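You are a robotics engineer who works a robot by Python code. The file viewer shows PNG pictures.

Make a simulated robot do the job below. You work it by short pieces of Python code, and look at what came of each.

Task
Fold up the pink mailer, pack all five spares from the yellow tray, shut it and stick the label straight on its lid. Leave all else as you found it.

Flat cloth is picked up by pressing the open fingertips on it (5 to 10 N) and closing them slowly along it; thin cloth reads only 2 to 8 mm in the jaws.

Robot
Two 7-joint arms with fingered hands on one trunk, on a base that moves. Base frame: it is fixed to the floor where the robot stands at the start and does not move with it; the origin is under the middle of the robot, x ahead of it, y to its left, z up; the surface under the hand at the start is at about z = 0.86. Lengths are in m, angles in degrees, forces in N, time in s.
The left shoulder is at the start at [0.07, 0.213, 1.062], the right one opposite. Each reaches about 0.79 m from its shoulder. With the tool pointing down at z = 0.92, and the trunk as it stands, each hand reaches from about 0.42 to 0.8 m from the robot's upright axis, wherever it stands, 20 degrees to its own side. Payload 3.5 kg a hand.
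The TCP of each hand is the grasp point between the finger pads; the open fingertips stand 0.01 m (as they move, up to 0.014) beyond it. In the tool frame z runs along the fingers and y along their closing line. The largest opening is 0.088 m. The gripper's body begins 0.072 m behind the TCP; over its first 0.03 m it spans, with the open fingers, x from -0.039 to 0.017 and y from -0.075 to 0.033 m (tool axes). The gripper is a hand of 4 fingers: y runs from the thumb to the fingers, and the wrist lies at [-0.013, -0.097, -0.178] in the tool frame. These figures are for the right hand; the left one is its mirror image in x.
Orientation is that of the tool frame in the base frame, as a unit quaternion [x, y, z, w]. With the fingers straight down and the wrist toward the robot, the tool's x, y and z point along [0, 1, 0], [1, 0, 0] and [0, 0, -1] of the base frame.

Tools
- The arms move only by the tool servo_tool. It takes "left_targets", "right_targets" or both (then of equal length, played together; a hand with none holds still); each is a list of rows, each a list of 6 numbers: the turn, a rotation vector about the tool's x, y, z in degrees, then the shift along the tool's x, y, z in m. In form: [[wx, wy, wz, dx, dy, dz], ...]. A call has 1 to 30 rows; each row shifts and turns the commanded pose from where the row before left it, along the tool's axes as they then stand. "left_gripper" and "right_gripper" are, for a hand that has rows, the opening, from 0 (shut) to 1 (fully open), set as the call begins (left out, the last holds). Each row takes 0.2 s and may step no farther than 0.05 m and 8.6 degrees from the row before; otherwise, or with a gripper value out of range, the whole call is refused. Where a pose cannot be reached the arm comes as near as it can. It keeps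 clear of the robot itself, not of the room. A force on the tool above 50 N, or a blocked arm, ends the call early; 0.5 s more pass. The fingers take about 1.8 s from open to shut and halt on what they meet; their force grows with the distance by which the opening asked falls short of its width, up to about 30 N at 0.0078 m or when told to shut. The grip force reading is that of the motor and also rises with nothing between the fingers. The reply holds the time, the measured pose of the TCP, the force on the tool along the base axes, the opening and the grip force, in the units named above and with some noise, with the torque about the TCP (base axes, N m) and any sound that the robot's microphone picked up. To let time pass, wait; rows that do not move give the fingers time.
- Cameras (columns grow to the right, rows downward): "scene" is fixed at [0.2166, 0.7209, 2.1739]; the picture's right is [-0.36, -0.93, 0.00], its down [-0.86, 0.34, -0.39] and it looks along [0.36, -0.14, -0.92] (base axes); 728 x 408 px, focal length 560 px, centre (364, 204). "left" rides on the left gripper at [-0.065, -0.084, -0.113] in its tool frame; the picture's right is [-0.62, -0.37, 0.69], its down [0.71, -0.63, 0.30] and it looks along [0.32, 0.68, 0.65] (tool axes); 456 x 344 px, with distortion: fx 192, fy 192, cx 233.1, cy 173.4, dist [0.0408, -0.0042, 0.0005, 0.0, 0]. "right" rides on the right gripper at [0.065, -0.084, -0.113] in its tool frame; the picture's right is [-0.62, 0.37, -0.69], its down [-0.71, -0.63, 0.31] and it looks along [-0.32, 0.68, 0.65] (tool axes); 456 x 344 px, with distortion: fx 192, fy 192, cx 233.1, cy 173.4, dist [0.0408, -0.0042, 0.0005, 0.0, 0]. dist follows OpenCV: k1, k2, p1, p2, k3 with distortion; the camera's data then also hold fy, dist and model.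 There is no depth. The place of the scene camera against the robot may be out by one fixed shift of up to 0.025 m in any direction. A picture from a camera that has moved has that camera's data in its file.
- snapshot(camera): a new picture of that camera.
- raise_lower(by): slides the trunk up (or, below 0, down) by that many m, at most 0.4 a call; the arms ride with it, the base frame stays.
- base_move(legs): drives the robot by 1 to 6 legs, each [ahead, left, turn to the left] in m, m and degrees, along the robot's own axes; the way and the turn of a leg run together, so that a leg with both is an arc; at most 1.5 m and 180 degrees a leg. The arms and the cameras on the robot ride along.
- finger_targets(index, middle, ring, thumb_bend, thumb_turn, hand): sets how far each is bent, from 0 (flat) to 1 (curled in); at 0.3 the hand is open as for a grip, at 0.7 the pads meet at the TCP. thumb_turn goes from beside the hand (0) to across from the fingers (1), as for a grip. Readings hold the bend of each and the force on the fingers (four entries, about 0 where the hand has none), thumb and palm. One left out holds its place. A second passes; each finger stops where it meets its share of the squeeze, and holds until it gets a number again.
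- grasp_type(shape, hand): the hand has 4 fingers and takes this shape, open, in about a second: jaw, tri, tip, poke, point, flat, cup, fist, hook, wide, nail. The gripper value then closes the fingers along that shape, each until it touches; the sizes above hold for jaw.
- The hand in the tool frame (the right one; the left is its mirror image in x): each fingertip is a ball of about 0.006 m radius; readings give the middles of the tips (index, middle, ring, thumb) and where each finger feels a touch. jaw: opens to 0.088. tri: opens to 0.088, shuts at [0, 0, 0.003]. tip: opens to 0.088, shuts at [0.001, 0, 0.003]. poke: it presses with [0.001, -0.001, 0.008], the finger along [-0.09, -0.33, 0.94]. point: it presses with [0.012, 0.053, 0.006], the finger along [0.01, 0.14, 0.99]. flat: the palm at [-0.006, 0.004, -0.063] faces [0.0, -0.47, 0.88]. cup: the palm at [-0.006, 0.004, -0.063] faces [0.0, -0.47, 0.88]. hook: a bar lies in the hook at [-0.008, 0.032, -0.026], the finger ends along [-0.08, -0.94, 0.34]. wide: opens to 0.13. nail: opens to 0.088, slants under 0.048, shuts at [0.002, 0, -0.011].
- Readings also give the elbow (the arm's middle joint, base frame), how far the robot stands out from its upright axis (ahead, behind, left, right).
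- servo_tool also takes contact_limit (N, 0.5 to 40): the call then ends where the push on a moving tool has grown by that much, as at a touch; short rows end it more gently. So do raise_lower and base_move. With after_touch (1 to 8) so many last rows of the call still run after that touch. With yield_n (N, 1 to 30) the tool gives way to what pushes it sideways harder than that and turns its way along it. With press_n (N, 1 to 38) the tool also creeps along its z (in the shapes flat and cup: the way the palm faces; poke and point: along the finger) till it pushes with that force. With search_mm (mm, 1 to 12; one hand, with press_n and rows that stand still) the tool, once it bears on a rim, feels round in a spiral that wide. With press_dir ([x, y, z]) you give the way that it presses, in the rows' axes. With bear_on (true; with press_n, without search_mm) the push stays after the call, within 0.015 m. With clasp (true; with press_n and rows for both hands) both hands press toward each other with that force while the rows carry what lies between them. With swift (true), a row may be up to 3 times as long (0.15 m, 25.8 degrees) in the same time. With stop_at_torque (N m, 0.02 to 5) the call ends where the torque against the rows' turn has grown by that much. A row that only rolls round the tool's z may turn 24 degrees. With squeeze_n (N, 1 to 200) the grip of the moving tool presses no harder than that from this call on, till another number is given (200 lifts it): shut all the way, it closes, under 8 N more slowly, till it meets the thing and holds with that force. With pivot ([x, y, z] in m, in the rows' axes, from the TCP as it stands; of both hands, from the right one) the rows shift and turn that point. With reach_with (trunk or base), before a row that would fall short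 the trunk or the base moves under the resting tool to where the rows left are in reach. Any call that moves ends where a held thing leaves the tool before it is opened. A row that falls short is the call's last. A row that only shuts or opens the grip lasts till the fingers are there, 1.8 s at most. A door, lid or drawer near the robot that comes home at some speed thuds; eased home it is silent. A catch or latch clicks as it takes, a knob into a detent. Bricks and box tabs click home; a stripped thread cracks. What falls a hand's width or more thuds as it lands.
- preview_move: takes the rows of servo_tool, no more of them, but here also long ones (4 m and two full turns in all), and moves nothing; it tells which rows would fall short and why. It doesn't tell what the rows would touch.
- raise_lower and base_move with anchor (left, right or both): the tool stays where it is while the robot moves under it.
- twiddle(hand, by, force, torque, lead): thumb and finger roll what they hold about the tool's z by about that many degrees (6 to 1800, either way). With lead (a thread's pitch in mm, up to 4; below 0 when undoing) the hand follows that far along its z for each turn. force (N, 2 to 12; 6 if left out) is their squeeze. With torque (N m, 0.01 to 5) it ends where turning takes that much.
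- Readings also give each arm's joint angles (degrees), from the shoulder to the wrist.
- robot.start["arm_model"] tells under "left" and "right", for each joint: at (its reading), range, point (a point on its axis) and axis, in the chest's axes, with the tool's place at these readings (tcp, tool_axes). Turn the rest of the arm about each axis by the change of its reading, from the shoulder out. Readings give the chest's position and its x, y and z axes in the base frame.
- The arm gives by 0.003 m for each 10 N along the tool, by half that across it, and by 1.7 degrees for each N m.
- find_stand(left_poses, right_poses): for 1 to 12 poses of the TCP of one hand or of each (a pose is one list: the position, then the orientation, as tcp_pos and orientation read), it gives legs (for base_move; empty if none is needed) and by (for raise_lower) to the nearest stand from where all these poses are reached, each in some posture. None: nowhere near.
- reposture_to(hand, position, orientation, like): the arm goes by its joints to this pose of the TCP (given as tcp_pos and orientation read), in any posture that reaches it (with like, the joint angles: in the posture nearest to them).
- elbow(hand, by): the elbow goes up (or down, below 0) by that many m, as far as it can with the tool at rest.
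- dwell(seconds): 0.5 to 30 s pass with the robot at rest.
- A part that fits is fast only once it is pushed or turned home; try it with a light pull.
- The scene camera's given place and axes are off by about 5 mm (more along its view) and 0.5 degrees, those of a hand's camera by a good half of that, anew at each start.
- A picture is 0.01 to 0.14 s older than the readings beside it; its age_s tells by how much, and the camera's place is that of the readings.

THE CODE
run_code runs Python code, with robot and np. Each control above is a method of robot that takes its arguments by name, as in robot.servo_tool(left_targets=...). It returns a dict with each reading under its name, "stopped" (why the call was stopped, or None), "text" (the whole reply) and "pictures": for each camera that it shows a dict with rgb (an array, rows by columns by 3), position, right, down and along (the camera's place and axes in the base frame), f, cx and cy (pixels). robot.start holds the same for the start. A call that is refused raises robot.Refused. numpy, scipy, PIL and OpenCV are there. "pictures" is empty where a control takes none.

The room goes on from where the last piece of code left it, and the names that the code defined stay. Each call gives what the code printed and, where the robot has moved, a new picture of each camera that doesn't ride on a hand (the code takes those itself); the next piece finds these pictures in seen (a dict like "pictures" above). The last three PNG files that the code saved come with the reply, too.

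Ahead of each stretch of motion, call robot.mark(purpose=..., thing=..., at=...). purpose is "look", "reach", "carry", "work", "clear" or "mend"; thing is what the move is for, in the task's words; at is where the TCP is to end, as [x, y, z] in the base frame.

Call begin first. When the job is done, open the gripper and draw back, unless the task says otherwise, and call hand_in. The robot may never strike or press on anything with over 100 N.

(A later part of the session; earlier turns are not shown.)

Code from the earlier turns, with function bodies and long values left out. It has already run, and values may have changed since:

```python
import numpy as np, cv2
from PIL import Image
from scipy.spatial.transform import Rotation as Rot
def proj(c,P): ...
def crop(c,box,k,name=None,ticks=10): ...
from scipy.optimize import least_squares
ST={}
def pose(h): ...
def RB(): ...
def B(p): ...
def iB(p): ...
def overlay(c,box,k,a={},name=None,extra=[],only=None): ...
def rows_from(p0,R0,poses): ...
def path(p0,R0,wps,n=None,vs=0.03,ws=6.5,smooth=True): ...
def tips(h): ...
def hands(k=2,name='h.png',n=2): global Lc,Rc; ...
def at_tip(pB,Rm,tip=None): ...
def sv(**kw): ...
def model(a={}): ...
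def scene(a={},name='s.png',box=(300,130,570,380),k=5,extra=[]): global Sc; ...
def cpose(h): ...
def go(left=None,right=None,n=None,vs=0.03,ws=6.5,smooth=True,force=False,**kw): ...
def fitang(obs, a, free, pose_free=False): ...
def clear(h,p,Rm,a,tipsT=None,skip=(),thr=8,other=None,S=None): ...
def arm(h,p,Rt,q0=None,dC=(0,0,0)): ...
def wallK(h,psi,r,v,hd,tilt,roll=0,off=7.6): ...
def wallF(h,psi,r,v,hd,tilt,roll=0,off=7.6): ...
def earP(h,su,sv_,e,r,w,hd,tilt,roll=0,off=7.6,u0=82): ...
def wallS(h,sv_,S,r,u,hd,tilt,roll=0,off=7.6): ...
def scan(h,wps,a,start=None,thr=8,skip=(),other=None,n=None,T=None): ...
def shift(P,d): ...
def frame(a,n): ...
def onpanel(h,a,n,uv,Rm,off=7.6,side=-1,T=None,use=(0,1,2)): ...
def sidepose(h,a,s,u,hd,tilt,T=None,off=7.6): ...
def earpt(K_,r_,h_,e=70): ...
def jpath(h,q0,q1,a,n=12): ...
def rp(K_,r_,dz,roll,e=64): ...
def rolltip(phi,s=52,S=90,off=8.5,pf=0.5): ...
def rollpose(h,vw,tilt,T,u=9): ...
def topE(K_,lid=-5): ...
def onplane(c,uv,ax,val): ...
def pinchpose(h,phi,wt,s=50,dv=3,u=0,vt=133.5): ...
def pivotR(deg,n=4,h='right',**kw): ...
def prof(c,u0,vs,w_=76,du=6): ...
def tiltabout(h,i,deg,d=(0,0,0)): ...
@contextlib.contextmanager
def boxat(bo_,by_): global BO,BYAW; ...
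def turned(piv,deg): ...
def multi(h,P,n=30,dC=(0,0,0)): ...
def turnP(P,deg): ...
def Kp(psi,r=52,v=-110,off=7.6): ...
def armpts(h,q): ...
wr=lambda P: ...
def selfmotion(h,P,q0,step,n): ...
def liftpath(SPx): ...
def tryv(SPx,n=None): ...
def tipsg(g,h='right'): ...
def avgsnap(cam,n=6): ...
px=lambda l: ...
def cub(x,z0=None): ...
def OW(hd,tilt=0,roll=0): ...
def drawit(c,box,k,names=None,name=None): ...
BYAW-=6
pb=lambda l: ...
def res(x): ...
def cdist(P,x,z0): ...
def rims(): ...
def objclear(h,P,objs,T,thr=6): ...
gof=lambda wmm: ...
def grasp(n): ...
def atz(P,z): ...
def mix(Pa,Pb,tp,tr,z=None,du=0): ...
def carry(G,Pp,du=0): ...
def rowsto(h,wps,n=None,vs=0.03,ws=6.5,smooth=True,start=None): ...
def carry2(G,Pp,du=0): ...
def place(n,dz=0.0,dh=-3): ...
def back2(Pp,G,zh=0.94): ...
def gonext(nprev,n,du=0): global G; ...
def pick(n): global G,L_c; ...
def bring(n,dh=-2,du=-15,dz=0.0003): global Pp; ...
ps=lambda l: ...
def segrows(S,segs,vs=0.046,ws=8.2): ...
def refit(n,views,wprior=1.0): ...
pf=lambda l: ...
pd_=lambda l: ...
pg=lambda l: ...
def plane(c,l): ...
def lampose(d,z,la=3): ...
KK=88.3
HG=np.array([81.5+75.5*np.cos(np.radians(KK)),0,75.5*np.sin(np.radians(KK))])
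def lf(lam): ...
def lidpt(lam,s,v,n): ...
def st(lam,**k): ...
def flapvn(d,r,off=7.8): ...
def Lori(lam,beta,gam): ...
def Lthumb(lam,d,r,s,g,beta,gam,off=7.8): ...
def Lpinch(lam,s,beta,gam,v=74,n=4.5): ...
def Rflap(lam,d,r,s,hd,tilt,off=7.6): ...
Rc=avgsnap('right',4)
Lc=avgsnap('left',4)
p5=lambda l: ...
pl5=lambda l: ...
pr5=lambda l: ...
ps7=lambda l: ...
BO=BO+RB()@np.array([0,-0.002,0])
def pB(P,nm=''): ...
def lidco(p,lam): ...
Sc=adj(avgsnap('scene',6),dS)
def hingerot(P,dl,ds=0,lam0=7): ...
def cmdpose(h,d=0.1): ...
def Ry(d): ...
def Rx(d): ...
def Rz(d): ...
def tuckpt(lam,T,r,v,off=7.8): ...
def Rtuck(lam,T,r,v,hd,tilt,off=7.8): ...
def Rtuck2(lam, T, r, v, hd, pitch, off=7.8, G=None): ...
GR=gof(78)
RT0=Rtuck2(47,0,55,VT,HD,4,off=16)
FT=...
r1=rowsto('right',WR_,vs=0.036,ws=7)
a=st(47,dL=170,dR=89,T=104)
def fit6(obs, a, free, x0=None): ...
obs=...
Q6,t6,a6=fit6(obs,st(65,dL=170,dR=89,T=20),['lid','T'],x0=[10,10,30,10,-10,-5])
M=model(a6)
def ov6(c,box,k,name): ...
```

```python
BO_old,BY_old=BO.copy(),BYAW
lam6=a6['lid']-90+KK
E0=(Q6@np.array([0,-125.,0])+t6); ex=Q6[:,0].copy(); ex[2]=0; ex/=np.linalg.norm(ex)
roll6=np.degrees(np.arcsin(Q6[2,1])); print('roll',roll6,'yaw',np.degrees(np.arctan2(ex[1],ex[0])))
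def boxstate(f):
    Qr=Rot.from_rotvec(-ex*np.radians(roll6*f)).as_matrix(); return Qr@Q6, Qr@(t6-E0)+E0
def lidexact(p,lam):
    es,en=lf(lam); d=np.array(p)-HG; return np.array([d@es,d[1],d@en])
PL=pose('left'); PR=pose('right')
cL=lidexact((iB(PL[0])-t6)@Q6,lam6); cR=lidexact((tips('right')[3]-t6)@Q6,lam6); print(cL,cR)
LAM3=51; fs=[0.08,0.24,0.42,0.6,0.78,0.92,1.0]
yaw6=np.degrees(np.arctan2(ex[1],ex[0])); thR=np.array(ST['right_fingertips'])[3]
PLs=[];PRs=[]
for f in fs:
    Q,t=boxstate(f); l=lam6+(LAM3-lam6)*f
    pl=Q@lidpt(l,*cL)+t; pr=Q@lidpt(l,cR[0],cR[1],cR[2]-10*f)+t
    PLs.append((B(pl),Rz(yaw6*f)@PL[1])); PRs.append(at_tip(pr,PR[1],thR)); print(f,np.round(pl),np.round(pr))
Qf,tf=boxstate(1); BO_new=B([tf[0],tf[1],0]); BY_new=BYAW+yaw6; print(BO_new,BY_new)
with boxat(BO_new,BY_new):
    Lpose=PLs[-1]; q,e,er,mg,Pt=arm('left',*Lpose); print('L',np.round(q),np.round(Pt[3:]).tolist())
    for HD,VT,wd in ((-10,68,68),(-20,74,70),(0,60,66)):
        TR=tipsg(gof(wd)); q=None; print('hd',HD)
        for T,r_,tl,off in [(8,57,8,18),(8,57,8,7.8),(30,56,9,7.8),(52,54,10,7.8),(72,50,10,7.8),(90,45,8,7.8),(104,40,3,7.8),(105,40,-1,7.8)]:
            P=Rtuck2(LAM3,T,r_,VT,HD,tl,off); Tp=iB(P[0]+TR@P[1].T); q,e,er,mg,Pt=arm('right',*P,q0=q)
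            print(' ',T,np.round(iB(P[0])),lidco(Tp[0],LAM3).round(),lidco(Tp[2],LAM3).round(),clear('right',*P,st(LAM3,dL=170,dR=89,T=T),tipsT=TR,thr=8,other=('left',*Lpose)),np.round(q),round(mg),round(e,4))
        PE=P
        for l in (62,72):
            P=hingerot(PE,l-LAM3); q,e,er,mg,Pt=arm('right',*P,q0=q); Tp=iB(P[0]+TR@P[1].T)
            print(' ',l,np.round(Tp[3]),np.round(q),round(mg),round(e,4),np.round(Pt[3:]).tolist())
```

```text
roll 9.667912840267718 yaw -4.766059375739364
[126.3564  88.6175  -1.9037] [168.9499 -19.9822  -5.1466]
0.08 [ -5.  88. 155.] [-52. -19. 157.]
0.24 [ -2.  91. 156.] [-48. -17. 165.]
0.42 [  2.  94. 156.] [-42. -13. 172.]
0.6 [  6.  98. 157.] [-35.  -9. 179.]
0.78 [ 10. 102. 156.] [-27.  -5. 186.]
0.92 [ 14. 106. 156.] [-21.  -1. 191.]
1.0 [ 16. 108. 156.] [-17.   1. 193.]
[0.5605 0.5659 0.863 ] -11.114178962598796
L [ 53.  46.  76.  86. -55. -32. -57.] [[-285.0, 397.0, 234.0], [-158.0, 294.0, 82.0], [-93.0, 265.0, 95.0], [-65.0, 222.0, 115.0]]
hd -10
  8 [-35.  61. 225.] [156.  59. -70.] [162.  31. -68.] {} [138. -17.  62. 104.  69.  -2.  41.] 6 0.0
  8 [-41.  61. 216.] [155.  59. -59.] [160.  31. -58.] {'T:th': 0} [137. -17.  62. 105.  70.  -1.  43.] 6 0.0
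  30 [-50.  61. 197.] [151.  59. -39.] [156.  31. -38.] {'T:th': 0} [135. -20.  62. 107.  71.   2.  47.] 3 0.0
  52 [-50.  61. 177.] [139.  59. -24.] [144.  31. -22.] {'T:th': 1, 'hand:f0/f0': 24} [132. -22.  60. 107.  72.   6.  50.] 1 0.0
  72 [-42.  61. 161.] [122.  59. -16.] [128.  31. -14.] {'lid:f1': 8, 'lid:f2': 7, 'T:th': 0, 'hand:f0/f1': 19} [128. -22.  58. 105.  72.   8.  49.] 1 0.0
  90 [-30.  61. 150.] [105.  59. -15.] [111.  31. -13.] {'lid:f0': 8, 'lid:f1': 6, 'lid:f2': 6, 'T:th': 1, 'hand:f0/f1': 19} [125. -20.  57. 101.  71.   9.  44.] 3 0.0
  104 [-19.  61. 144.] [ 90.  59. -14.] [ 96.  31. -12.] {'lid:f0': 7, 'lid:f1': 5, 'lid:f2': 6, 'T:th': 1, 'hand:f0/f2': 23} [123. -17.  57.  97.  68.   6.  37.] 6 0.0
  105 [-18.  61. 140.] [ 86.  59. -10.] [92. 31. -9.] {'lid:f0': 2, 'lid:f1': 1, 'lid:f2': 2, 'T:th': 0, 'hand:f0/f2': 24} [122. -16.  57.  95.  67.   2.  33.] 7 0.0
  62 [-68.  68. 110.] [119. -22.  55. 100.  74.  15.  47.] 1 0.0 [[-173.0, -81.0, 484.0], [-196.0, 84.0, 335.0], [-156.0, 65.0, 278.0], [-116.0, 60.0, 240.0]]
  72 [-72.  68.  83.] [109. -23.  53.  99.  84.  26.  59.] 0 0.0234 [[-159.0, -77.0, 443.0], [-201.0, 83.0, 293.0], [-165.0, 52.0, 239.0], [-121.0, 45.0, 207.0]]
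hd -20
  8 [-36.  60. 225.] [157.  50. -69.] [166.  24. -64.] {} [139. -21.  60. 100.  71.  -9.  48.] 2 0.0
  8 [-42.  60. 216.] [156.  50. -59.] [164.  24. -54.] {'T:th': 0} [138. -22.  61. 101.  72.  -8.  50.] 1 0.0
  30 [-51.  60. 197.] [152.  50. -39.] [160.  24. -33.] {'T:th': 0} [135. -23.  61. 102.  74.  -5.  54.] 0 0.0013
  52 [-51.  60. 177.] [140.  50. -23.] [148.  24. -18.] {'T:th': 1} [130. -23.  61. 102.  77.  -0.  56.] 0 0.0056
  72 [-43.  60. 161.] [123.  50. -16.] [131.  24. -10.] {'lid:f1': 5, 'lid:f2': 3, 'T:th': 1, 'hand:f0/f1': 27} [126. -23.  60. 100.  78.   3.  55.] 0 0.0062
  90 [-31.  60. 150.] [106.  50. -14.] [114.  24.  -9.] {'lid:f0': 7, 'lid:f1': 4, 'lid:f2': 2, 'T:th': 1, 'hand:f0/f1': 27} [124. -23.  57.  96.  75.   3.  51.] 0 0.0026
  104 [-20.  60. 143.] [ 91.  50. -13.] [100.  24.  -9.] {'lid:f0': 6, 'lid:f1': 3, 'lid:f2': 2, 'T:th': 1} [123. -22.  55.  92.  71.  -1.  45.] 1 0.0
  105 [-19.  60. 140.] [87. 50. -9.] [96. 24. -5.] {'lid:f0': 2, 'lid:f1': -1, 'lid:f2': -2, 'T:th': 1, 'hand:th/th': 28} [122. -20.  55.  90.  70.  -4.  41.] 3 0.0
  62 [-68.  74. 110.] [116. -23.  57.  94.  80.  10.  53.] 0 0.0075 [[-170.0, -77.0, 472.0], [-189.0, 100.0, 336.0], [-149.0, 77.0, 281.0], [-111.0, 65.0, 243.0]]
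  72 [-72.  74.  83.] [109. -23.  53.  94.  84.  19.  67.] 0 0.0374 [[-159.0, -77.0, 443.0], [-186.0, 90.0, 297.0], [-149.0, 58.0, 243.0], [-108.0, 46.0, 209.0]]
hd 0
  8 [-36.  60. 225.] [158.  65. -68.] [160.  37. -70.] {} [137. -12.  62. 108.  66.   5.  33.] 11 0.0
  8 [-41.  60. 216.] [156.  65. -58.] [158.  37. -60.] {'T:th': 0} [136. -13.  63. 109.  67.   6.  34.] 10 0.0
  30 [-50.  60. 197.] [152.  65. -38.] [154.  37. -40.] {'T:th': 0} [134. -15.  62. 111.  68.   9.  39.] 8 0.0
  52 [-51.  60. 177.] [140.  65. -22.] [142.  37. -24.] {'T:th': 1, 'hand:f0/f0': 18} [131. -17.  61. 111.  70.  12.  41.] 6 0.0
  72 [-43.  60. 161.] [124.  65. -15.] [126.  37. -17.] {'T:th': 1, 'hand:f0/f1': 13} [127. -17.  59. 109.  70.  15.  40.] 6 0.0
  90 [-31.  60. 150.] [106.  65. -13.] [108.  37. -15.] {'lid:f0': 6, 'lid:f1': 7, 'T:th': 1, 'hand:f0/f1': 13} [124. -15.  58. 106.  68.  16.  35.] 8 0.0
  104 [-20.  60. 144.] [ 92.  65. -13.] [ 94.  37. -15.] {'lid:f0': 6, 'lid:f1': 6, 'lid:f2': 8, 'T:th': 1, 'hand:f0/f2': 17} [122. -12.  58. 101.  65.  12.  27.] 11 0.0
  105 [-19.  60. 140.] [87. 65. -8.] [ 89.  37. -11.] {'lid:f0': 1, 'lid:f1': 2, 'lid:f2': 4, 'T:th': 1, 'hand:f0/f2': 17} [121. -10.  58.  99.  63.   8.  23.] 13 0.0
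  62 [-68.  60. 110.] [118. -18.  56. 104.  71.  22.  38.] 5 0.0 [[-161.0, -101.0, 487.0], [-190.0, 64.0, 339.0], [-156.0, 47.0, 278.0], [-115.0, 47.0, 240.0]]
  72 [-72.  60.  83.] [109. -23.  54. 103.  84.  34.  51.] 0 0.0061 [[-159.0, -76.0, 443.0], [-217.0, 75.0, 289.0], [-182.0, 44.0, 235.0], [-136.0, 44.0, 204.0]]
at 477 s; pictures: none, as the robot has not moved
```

```python
print(ST['chest position'])
with boxat(BO_new,BY_new):
    HD,VT,wd=-10,68,68; TR=tipsg(gof(wd))
    Ps=[Rtuck2(LAM3,T,r_,VT,HD,tl,off) for T,r_,tl,off in [(8,57,8,18),(52,54,10,7.8),(90,45,8,7.8),(105,40,-1,7.8)]]; Ps+=[hingerot(Ps[-1],21)]
    for dC in ((0,0,0),(0,0,60),(0,0,110),(0,60,0),(0,110,0),(0,60,60),(-50,60,0)):
        out=[]
        for P in Ps:
            s_=multi('right',P,8,dC=dC); out.append(round(s_[0][1]) if s_ else None)
        q,e,er,mg,Pt=arm('left',*PLs[-1],dC=dC); print(dC,out,'L',np.round(q),round(mg),round(e,4),np.round(Pt[3:5]).tolist())
    rows=rows_from(*cpose('right'),PRs+Ps); print(robot.preview_move(right_targets=rows)['text'])
```

```text
[0.0774, 0.6293, 1.2353]
(0, 0, 0) [6, 1, 3, 8, 5] L [ 53.  46.  76.  86. -55. -32. -57.] 29 0.0 [[-285.0, 397.0, 234.0], [-158.0, 294.0, 82.0]]
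(0, 0, 60) [3, 0, 6, 6, 9] L [ 42.  39.  84.  71. -57. -41. -55.] 27 0.0 [[-292.0, 365.0, 248.0], [-162.0, 284.0, 85.0]]
(0, 0, 110) [1, 6, 13, 14, 17] L [ 34.  29.  94.  54. -57. -53. -52.] 27 0.0 [[-300.0, 321.0, 259.0], [-165.0, 270.0, 88.0]]
(0, 60, 0) [16, 9, 11, 17, 5] L [ 55.  40.  74.  89. -53. -25. -63.] 31 0.0 [[-263.0, 433.0, 226.0], [-153.0, 303.0, 82.0]]
(0, 110, 0) [18, 14, 17, 23, 8] L [ 55.  34.  73.  89. -52. -20. -67.] 32 0.0 [[-246.0, 457.0, 217.0], [-149.0, 308.0, 80.0]]
(0, 60, 60) [11, 5, 8, 14, 12] L [ 45.  33.  80.  74. -55. -34. -61.] 29 0.0 [[-274.0, 402.0, 243.0], [-159.0, 294.0, 86.0]]
(-50, 60, 0) [14, 13, 12, 16, 14] L [ 56.  33.  77.  75. -53. -28. -54.] 31 0.0 [[-291.0, 405.0, 220.0], [-155.0, 298.0, 79.0]]
right hand would fall short: row 12 (row 12: the arm would meet the robot's body; short by 0.021 m and 10.0 degrees; another posture of the arm reaches the last pose; with reach_with the robot looks for a place from which the rows are in reach)
right fingertips at the last pose, as now bent (base frame): [[0.581, 0.621, 0.974], [0.575, 0.608, 0.974], [0.57, 0.595, 0.977], [0.499, 0.648, 0.944]]
at 477 s; pictures: scene
```

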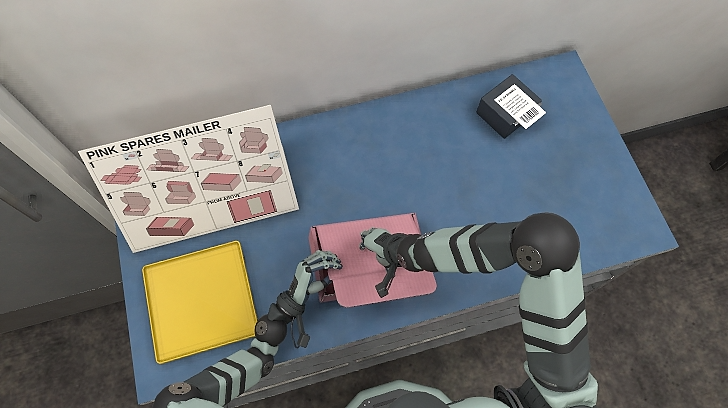

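```python
with boxat(BO_new,BY_new):
    HD,VT,wd=-8,68,68; TR=tipsg(gof(wd))
    Ps=[Rtuck2(LAM3,T,r_,VT,HD,tl,off) for T,r_,tl,off in [(8,57,8,18),(30,56,9,7.8),(52,54,10,7.8),(90,45,8,7.8),(105,40,-1,7.8)]]
    for hd2 in (5,15,25):
        P2=[Rtuck2(62,105,40,VT,(HD+hd2)/2,10),Rtuck2(72,105,40,VT,hd2,20)]
        rows=rows_from(*cpose('right'),PRs+Ps+P2); print(hd2,robot.preview_move(right_targets=rows)['text'].split('\n')[0])
CL=cmdpose('left'); CR=cmdpose('right')
print('L cmd-meas',np.round((CL[0]-PL[0])@RB()*1000,1),np.round(np.degrees(Rot.from_matrix(PL[1].T@CL[1]).as_rotvec()),1))
print('R cmd-meas',np.round((CR[0]-PR[0])@RB()*1000,1),np.round(np.degrees(Rot.from_matrix(PR[1].T@CR[1]).as_rotvec()),1))
```

```text
5 right hand would fall short: row 14 (row 14: the arm would meet the robot's body; short by 0.01 m and 6.0 degrees; another posture of the arm reaches the last pose; with reach_with the robot looks for a place from which the rows are in reach)
15 every row is in reach
25 every row is in reach
L cmd-meas [ 0.1 -0.1  1. ] [-0.3 -0.  -0.2]
R cmd-meas [ 1.   1.  -4.3] [-0.8 -0.2  0. ]
at 477 s; pictures: scene
```

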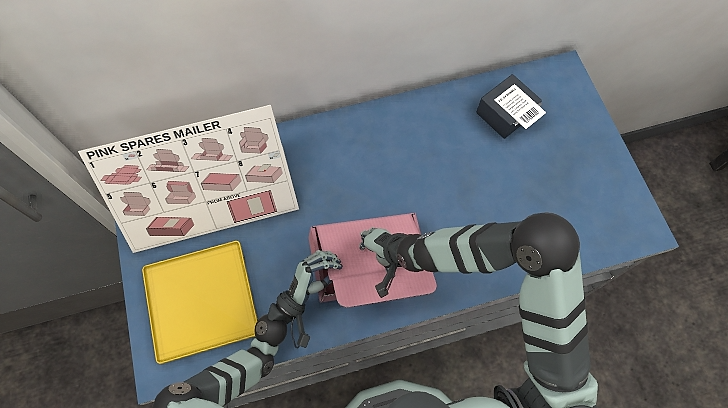

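```python
PLs=[];PRs=[]
for f in fs:
    Q,t=boxstate(f); l=lam6+(LAM3-lam6)*f
    pl=Q@lidpt(l,cL[0]-3*f,cL[1],cL[2]+2*f)+t; pr=Q@lidpt(l,cR[0],cR[1],cR[2]-10*f)+t
    PLs.append((B(pl),Rz(yaw6*f)@PL[1])); PRs.append(at_tip(pr,PR[1],thR))
with boxat(BO_new,BY_new):
    HD,VT=-8,68; GR=gof(68); TR=tipsg(GR)
    RT0=Rtuck2(LAM3,8,57,VT,HD,8,22)
    mid=at_tip(lidpt(LAM3,188,10,-36),Rtuck2(LAM3,8,57,VT,12,2,22)[1],TR[3])
    ext=path(*PRs[-1],[mid,RT0],7,smooth=True)
    for P in ext: print(np.round(iB(P[0])),clear('right',*P,st(LAM3,dL=170,dR=89,T=4),tipsT=TR,thr=14,other=('left',*PLs[-1])))
PRs2=PRs+ext; PLs2=PLs+[PLs[-1]]*len(ext)
m=dict(left_targets=rows_from(*CL,PLs2),right_targets=rows_from(*CR,PRs2))
t=robot.preview_move(**m)['text']; assert 'every row is in reach' in t,t
robot.mark(purpose='mend',thing='pink mailer (ease it back flat)',at=[float(x) for x in RT0[0]])
r=sv(**m,right_gripper=float(GR))
BO,BYAW=BO_new.copy(),BY_new
a=st(LAM3,dL=170,dR=89,T=8)
print(np.round(tips('right')),np.round(tips('left')))
scene(a,box=(280,170,490,380),k=5); hands(2); overlay(Lc,(100,60,456,344),3,a,name='o.png')
```

```text
[  2.   7. 196.] {}
[  1.  11. 208.] {}
[  1.  16. 220.] {}
[ -6.  27. 226.] {}
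[-17.  41. 227.] {}
[-28.  55. 228.] {'T:th': 14}
[-33.  62. 228.] {'T:th': 11}
t 480.6 stopped: None
  left B [ 15.7 105.5 153. ] F(box) [-3.2 -1.2  3.6] w 0.0065 g 14.8 ff [7.7, 3.6, 0.0, 0.0, 10.8, 0.1] q [ 60.  44.  63.  85. -65. -28. -52.]
  right B [ -6.4  83.5 227.1] F(box) [ 0.6 -0.3  0.8] w 0.0678 g 0.1 ff [0.0, 0.0, 0.0, 0.0, 0.8, 0.0] q [138. -15.  62. 105.  69.  -1.  39.]
  > left joints allow a turn about the tool's z of: [40.0, -310.0]
  > right joints allow a turn about the tool's z of: [0.0, -200.0]
[[  7.  61. 229.]
 [  5.  48. 229.]
 [  3.  34. 232.]
 [-74.  68. 219.]] [[-13.  84. 160.]
 [ -2.  86. 151.]
 [ 10.  91. 145.]
 [-19.  84. 148.]]
at 481 s; pictures: scene, s.png, h.png, o.png
```

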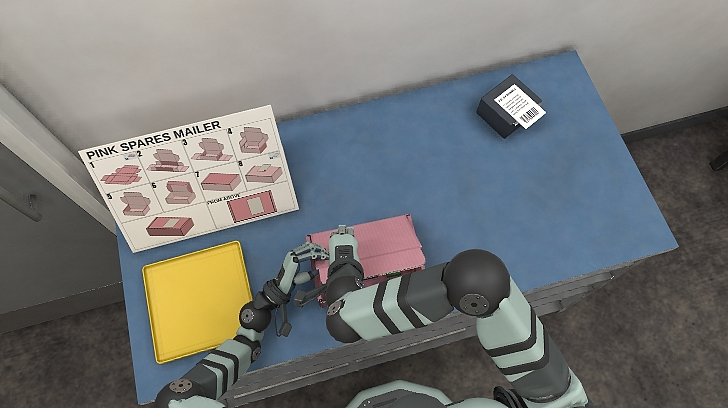

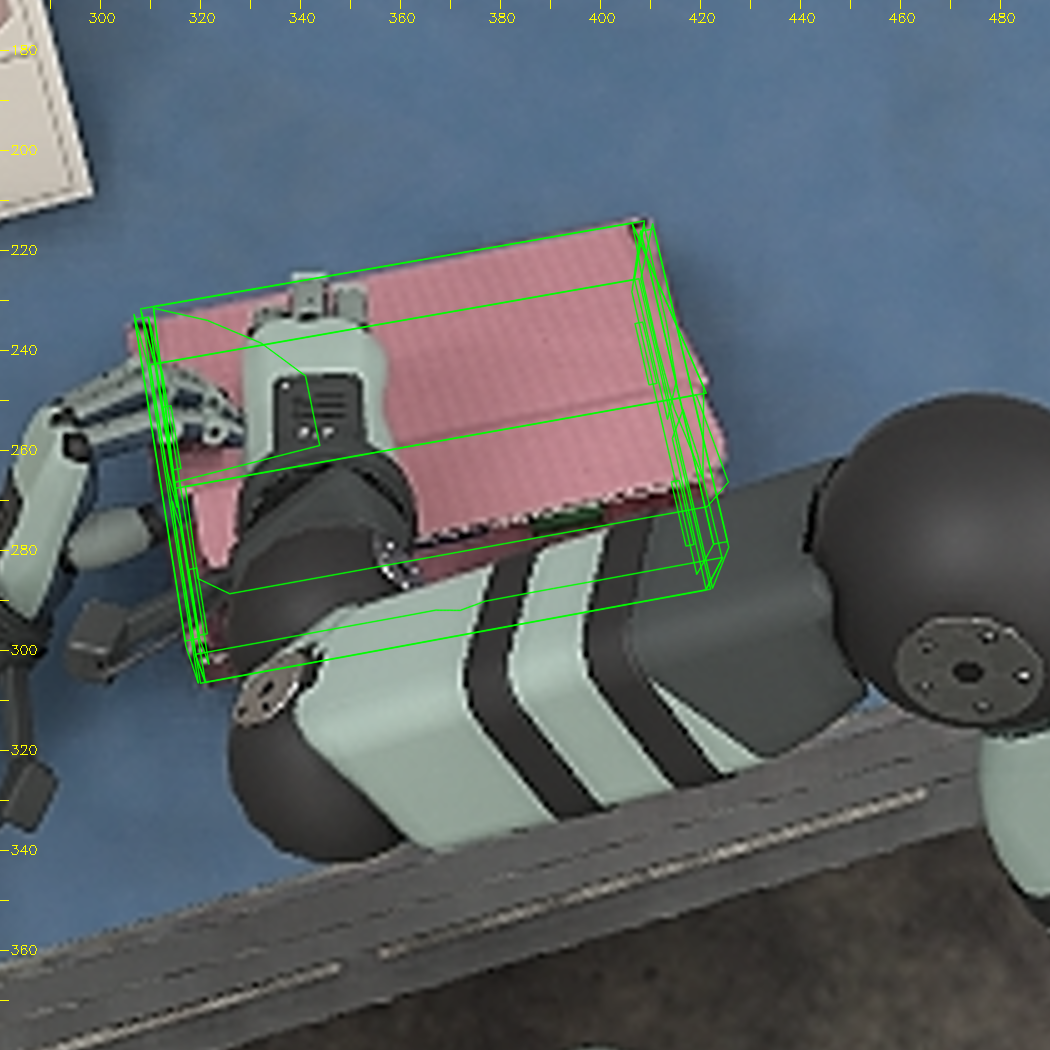

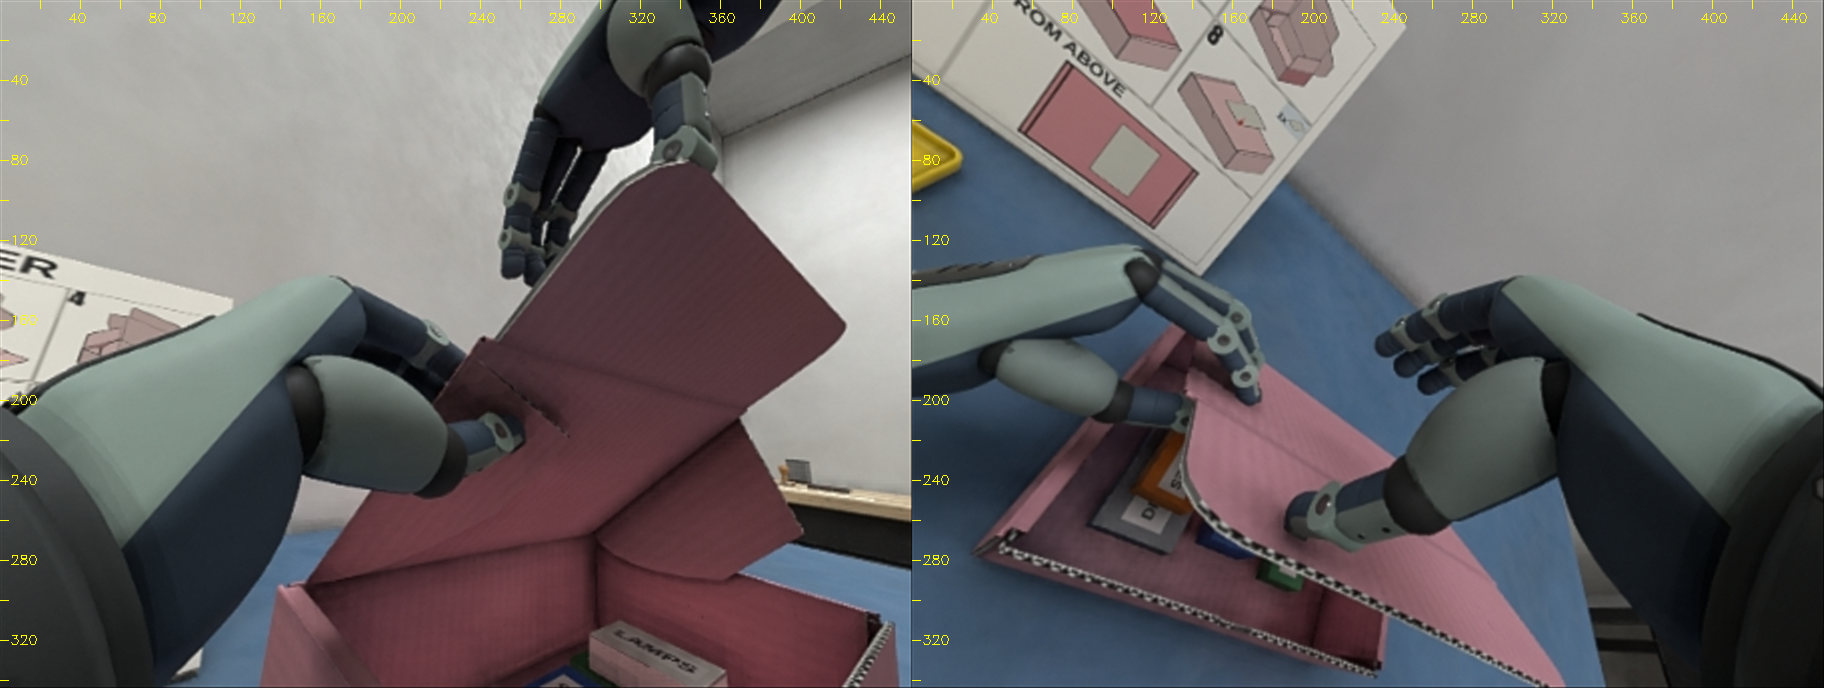

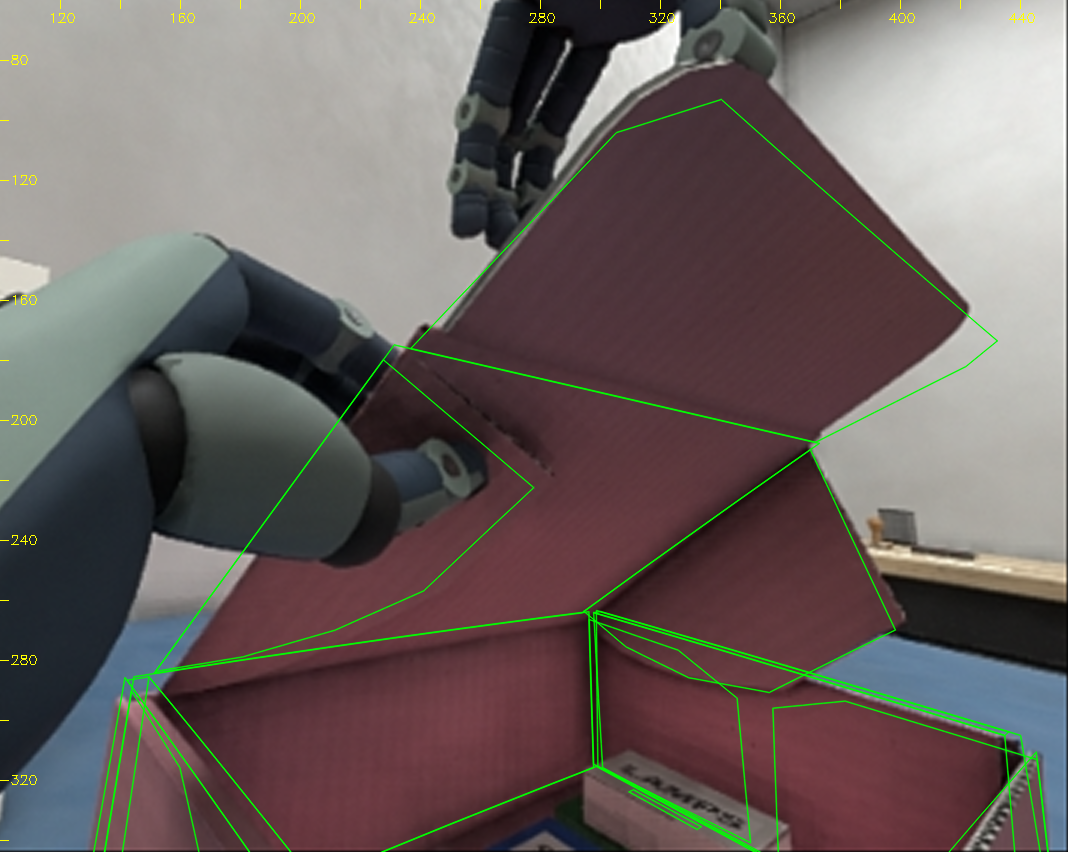

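```python
obs=[(Sc,'SL',2,(306,235.5)),(Sc,'lid',0,(407,214.3)),(Sc,'SR',2,(410.3,214)),(Sc,'SL',0,(321,308)),(Sc,'lid',1,(421,246)),(Sc,'T',2,(421.5,266)),
     (Lc,'lid',0,(298,267)),(Lc,'SL',2,(139,293)),(Lc,'lid',2,(242,169)),(Lc,'lid',1,(373,204)),(Lc,'dR',4,(401,266)),(Rc,'SL',0,(30,276)),(Rc,'F',5,(44,274)),(Rc,'F',1,(232,334))]
a=fitang(obs,st(49,dL=170,dR=89,T=2),['lid','T'],pose_free=True)
Q6,t6,a6=fit6(obs,st(49,dL=170,dR=89,T=2),['lid','T']); M=model(a6)
ov6(Sc,(290,190,460,330),6,'s.png'); ov6(Lc,(100,60,456,344),3,'o.png'); ov6(Rc,(0,120,340,344),3,'o2.png')
```

```text
{'K': 88.3, 'lid': 51.4, 'eKR': 90, 'eKL': 90, 'dL': 170, 'dR': 89, 'F': 87.5, 'eFL': 90, 'SL': 90, 'pL': 90, 'IL': 90, 'T': -0.4, 'eFR': 90, 'SR': 90, 'pR': 90, 'IR': 90} shift [-1.3 -2.1] res [ 1.7 -2.4  0.3  0.6  1.1  1.  -0.5 -1.1  1.1  1.6  0.6 -0.1 -2.7 -2.9  5.2 -7.3 -8.6  2.6 -0.3  1.8 -1.7  1.  -0.6  2.6  0.2  0.7 -1.1  9.8]
shift [-0.6 -1.6 -0. ] rot [ 0.1 -0.4  0.4] {'lid': 51.0, 'T': 1.0} res [1.3, -2.2, -0.2, 0.2, 0.6, 0.6, -0.5, -1.0, 1.0, 1.0, 0.7, -0.1, -3.5, -3.2, 4.5, -7.6, -8.3, 1.1, -1.5, 1.2, -3.0, 0.1, -0.7, 2.8, -0.3, 1.5, -1.3, 8.8]
at 481 s; pictures: s.png, o.png, o2.png
```

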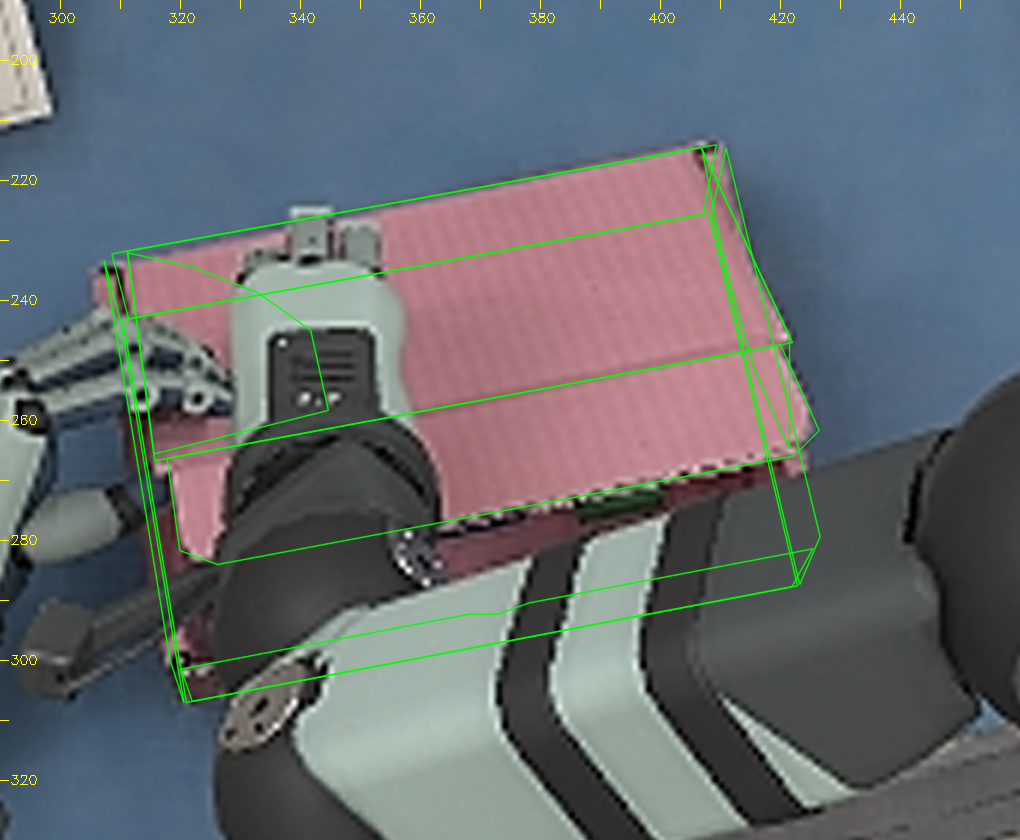

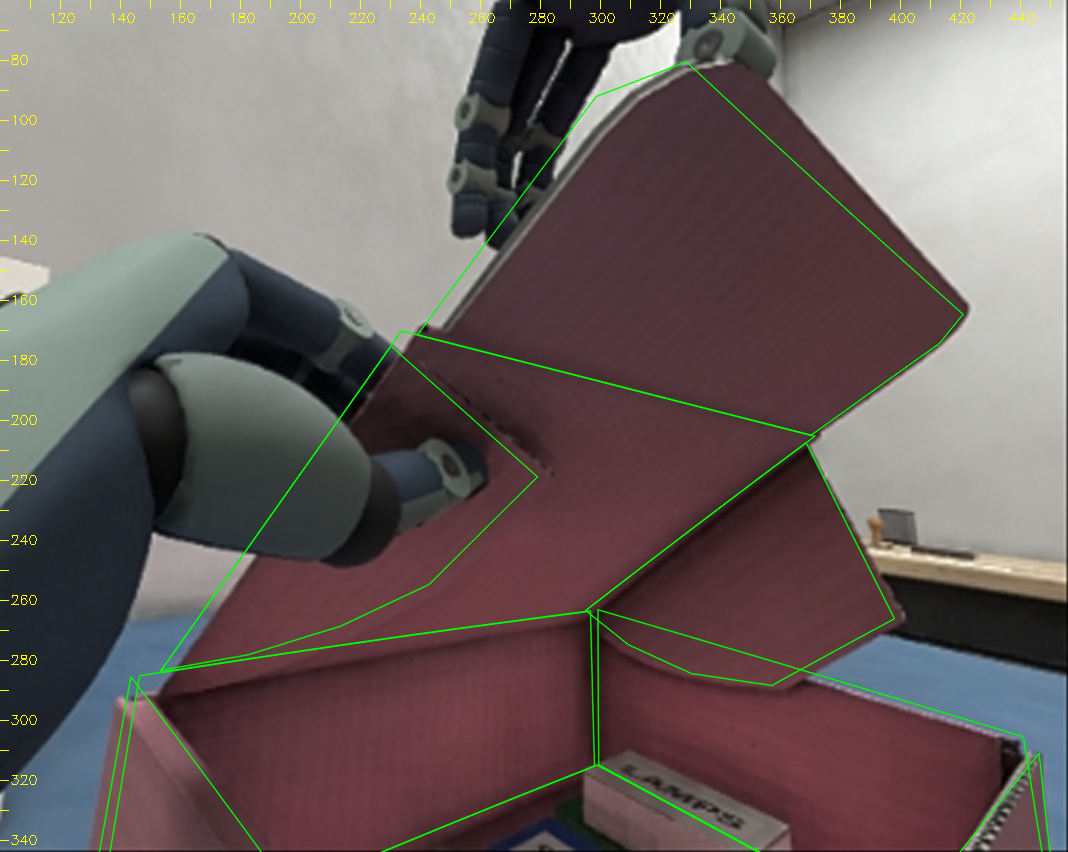

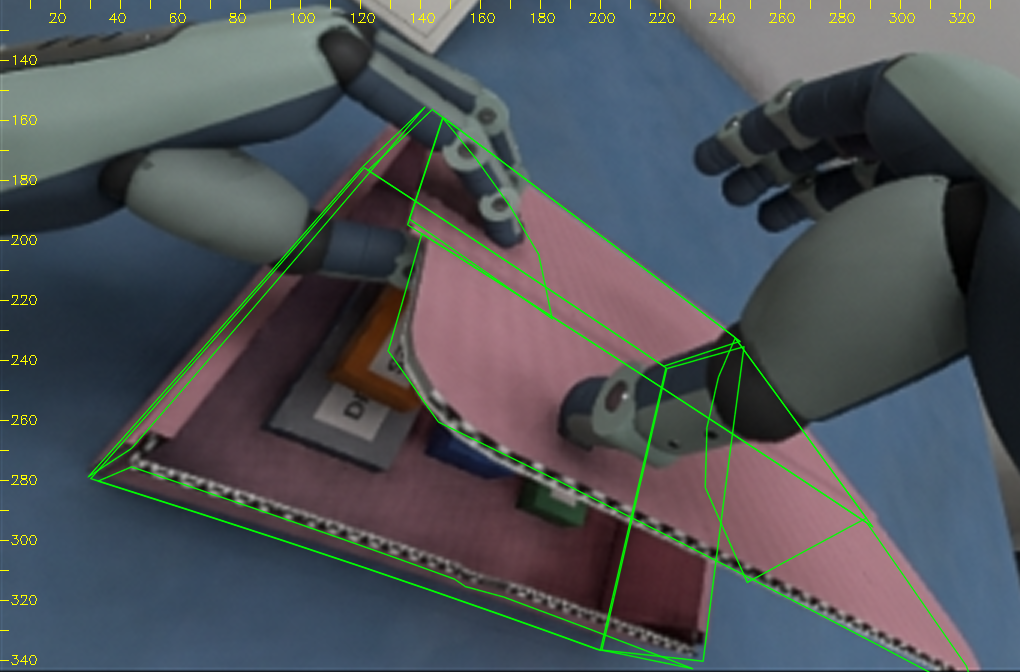

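```python
BO=B([-0.8,-1.8,0]); BYAW+=0.3; LAM3=49.5
print([lidco(t,LAM3).tolist() for t in tips('right')],[lidco(t,LAM3).tolist() for t in tips('left')])
VT=72; HD=-8
F1=[Rtuck2(LAM3,T,r_,VT,HD,tl) for T,r_,tl in [(8,59,8),(17,59,8.5),(27,58,9),(37,57,9.5),(45,56,10)]]
CL=cmdpose('left'); thL=np.array(ST['left_fingertips'])[3]; c0=CL[0]+CL[1]@thL
ax=RB()@np.array([0,1.,0])
PLs=[]
for f in (0.4,0.8,1,1,1):
    Qr=Rot.from_rotvec(ax*np.radians(6*f)).as_matrix(); PLs.append((c0+Qr@(CL[0]-c0),Qr@CL[1]))
m=dict(left_targets=rows_from(*CL,PLs),right_targets=rows_from(*cmdpose('right'),F1))
t=robot.preview_move(**m)['text']; assert 'every row is in reach' in t,t
robot.mark(purpose='work',thing='tuck flap of the lid',at=[float(x) for x in F1[-1][0]])
r=sv(**m,left_gripper=0.0,squeeze_n=26)
print([lidco(t,LAM3).tolist() for t in tips('right')],[lidco(t,LAM3).tolist() for t in tips('left')])
a=st(LAM3,dL=170,dR=89,T=45)
scene(a,box=(280,170,490,380),k=5); hands(2); overlay(Lc,(100,60,456,344),3,a,name='o.png')
```

```text
[[157.2, 63.0, -67.6], [158.9, 49.9, -66.5], [162.4, 35.4, -67.7], [212.7, 70.5, -7.4]] [[127.2, 85.7, -2.4], [113.7, 87.4, -2.8], [100.2, 93.1, -6.5], [124.1, 85.6, 11.0]]
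t 482.1 stopped: None
  left B [-11.6  89.3 146.8] F(box) [-2.6 -1.3 -6.1] w 0.0036 g 26.1 ff [8.9, 6.8, 4.2, 0.0, 26.4, 0.0] q [ 62.  46.  62.  88. -60. -25. -51.]
  right B [-48.8  67.1 188.1] F(box) [2.1 0.6 4.5] w 0.0688 g 0.1 ff [0.0, 0.1, 0.0, 0.0, 5.4, 0.0] q [129. -17.  66. 108.  78.   8.  46.]
  > left joints allow a turn about the tool's z of: [40.0, -300.0]
  > right joints allow a turn about the tool's z of: [0.0, -190.0]
[[145.1, 65.6, -28.0], [146.7, 52.5, -26.8], [150.0, 37.9, -27.8], [198.9, 73.4, 33.6]] [[122.5, 87.6, 4.5], [108.7, 88.4, 2.8], [94.5, 93.2, -0.5], [117.3, 87.7, 18.1]]
at 482 s; pictures: scene, s.png, h.png, o.png
```

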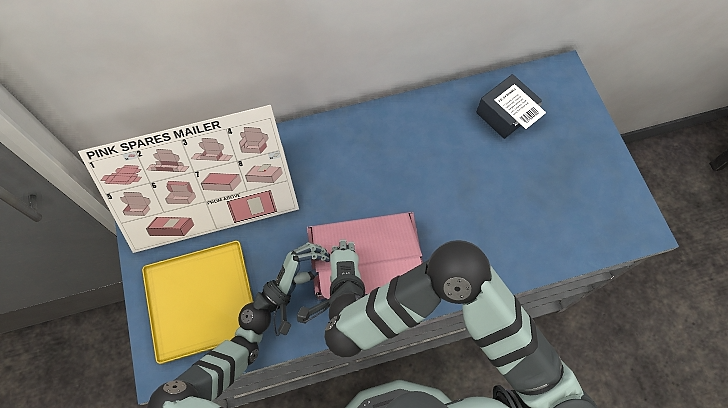

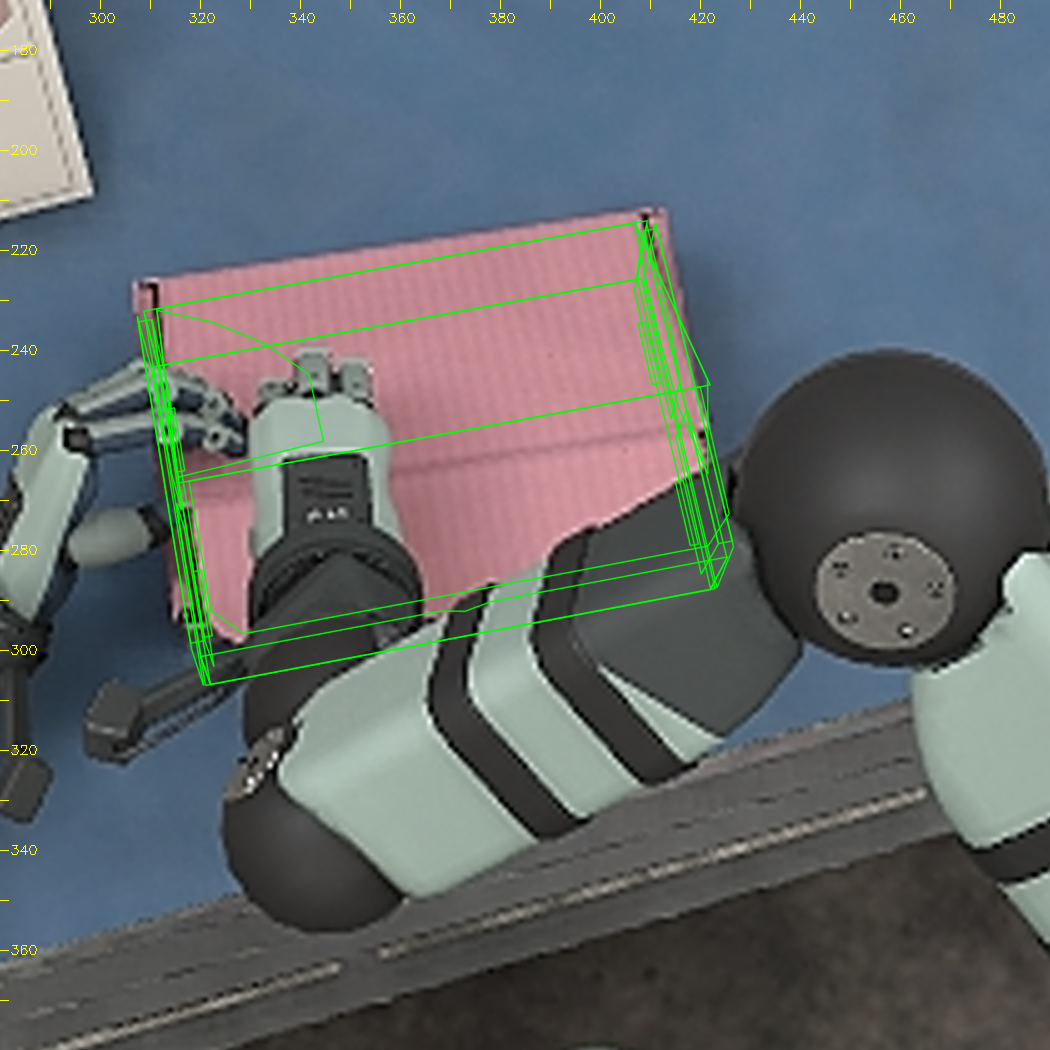

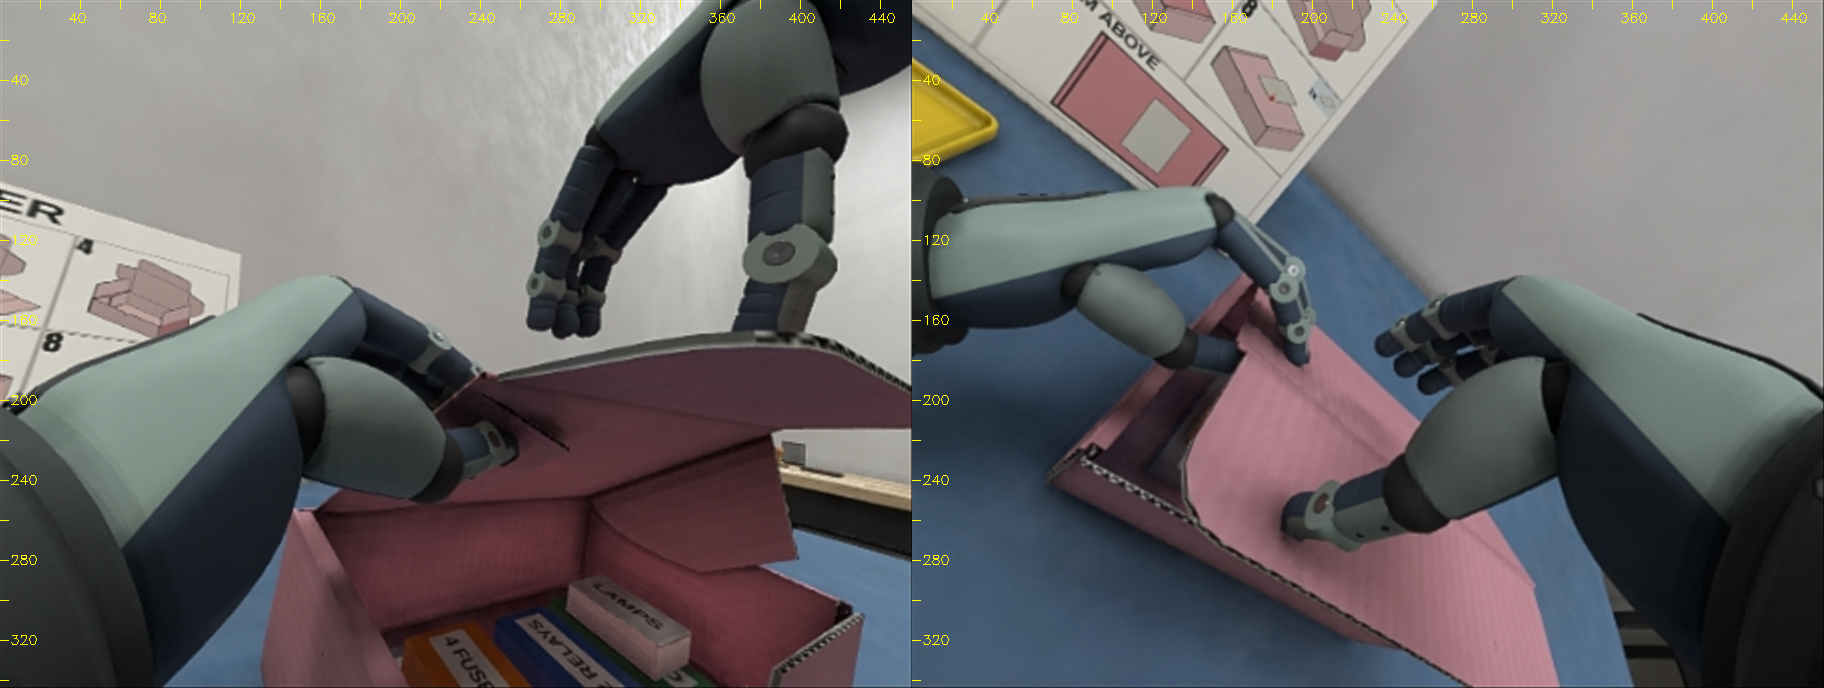

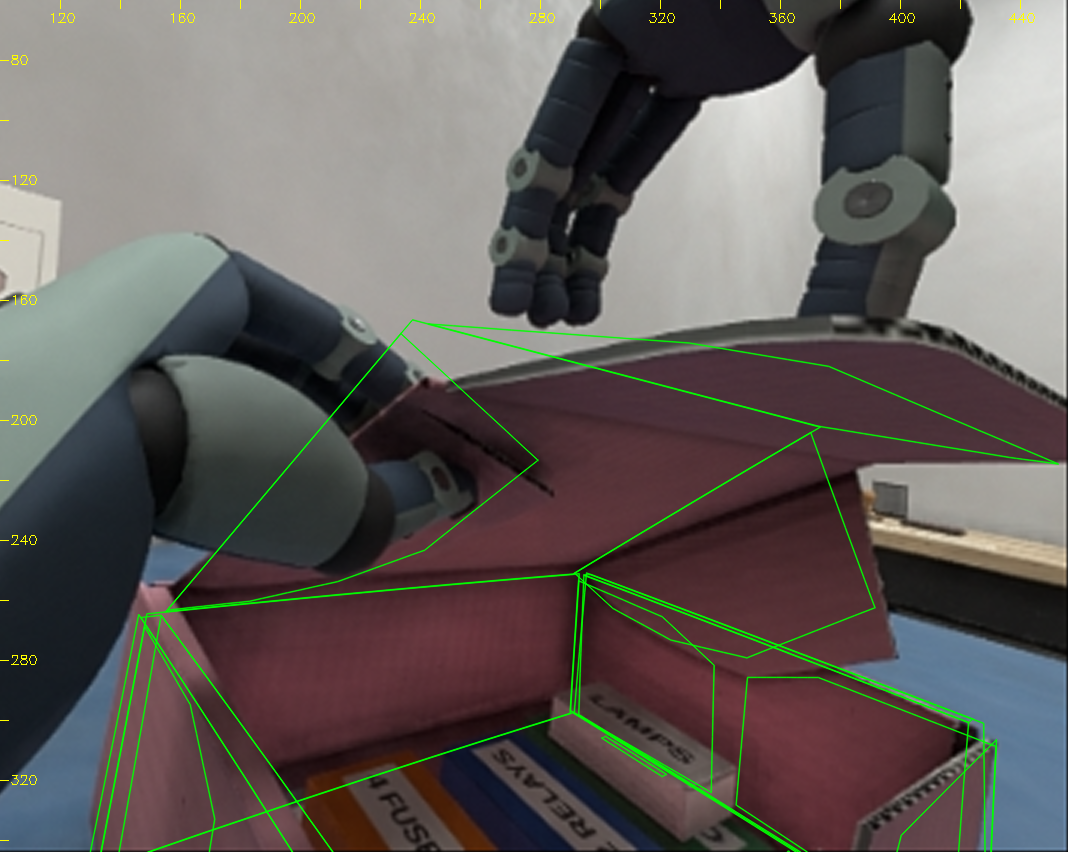

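```python
obs=[(Sc,'SL',2,(307,227)),(Sc,'lid',0,(408.5,212.3)),(Sc,'SR',2,(412.5,212)),(Sc,'lid',3,(312,226.5)),(Sc,'lid',1,(420.5,254)),(Sc,'lid',2,(315,272)),
     (Lc,'lid',0,(294,249)),(Lc,'SL',2,(147,255)),(Lc,'lid',2,(242,187)),(Lc,'lid',1,(389,214)),(Lc,'dR',4,(399,279)),(Lc,'F',1,(432,308)),(Rc,'SL',0,(68,238)),(Rc,'F',5,(85,227)),(Rc,'SL',2,(171,141)),(Rc,'lid',1,(312,293)),(Rc,'T',3,(143,262)),(Lc,'T',3,(410,173))]
Q6,t6,a6=fit6(obs,st(60,dL=170,dR=89,T=22),['lid','T']); M=model(a6)
ov6(Sc,(290,190,460,330),6,'s.png'); ov6(Lc,(100,60,456,344),3,'o.png'); ov6(Rc,(0,120,340,344),3,'o2.png')
lam6=a6['lid']-90+KK; print('lam',lam6,'base corners',np.round(M['base']@Q6.T+t6).tolist())
for h in ('left','right'): print(h,[lidco((t-t6)@Q6,lam6).round().tolist() for t in tips(h)])
print(ST['right_ft_force'],ST.get('right_ft_torque'),ST['left_ft_force'],ST.get('left_ft_torque'))
```

```text
shift [ 9.7 -4.1  3.2] rot [ 0.3 -2.8 -2.7] {'lid': 57.8, 'T': 21.7} res [2.8, -0.0, 1.9, 0.5, 2.0, 1.1, 1.8, -1.0, 3.5, 0.9, 2.7, -2.6, -0.2, -1.8, 6.2, -2.8, -0.3, 0.0, -1.6, 1.0, -4.4, -1.1, -0.7, 0.0, -4.2, 11.2, -0.6, 13.3, -0.6, -2.2, -1.6, 3.4, -1.3, 6.3, -22.0, -0.6]
lam 56.146279087800636 base corners [[-77.0, -125.0, -2.0], [85.0, -133.0, 6.0], [97.0, 117.0, 8.0], [-66.0, 125.0, -0.0]]
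left [[126.0, 92.0, -4.0], [112.0, 93.0, -3.0], [98.0, 98.0, -4.0], [123.0, 91.0, 10.0]]
right [[142.0, 70.0, -40.0], [144.0, 57.0, -40.0], [146.0, 42.0, -42.0], [206.0, 74.0, 12.0]]
[2.2, 0.2, 4.5] None [-2.8, -0.8, -6.1] None
at 482 s; pictures: s.png, o.png, o2.png
```

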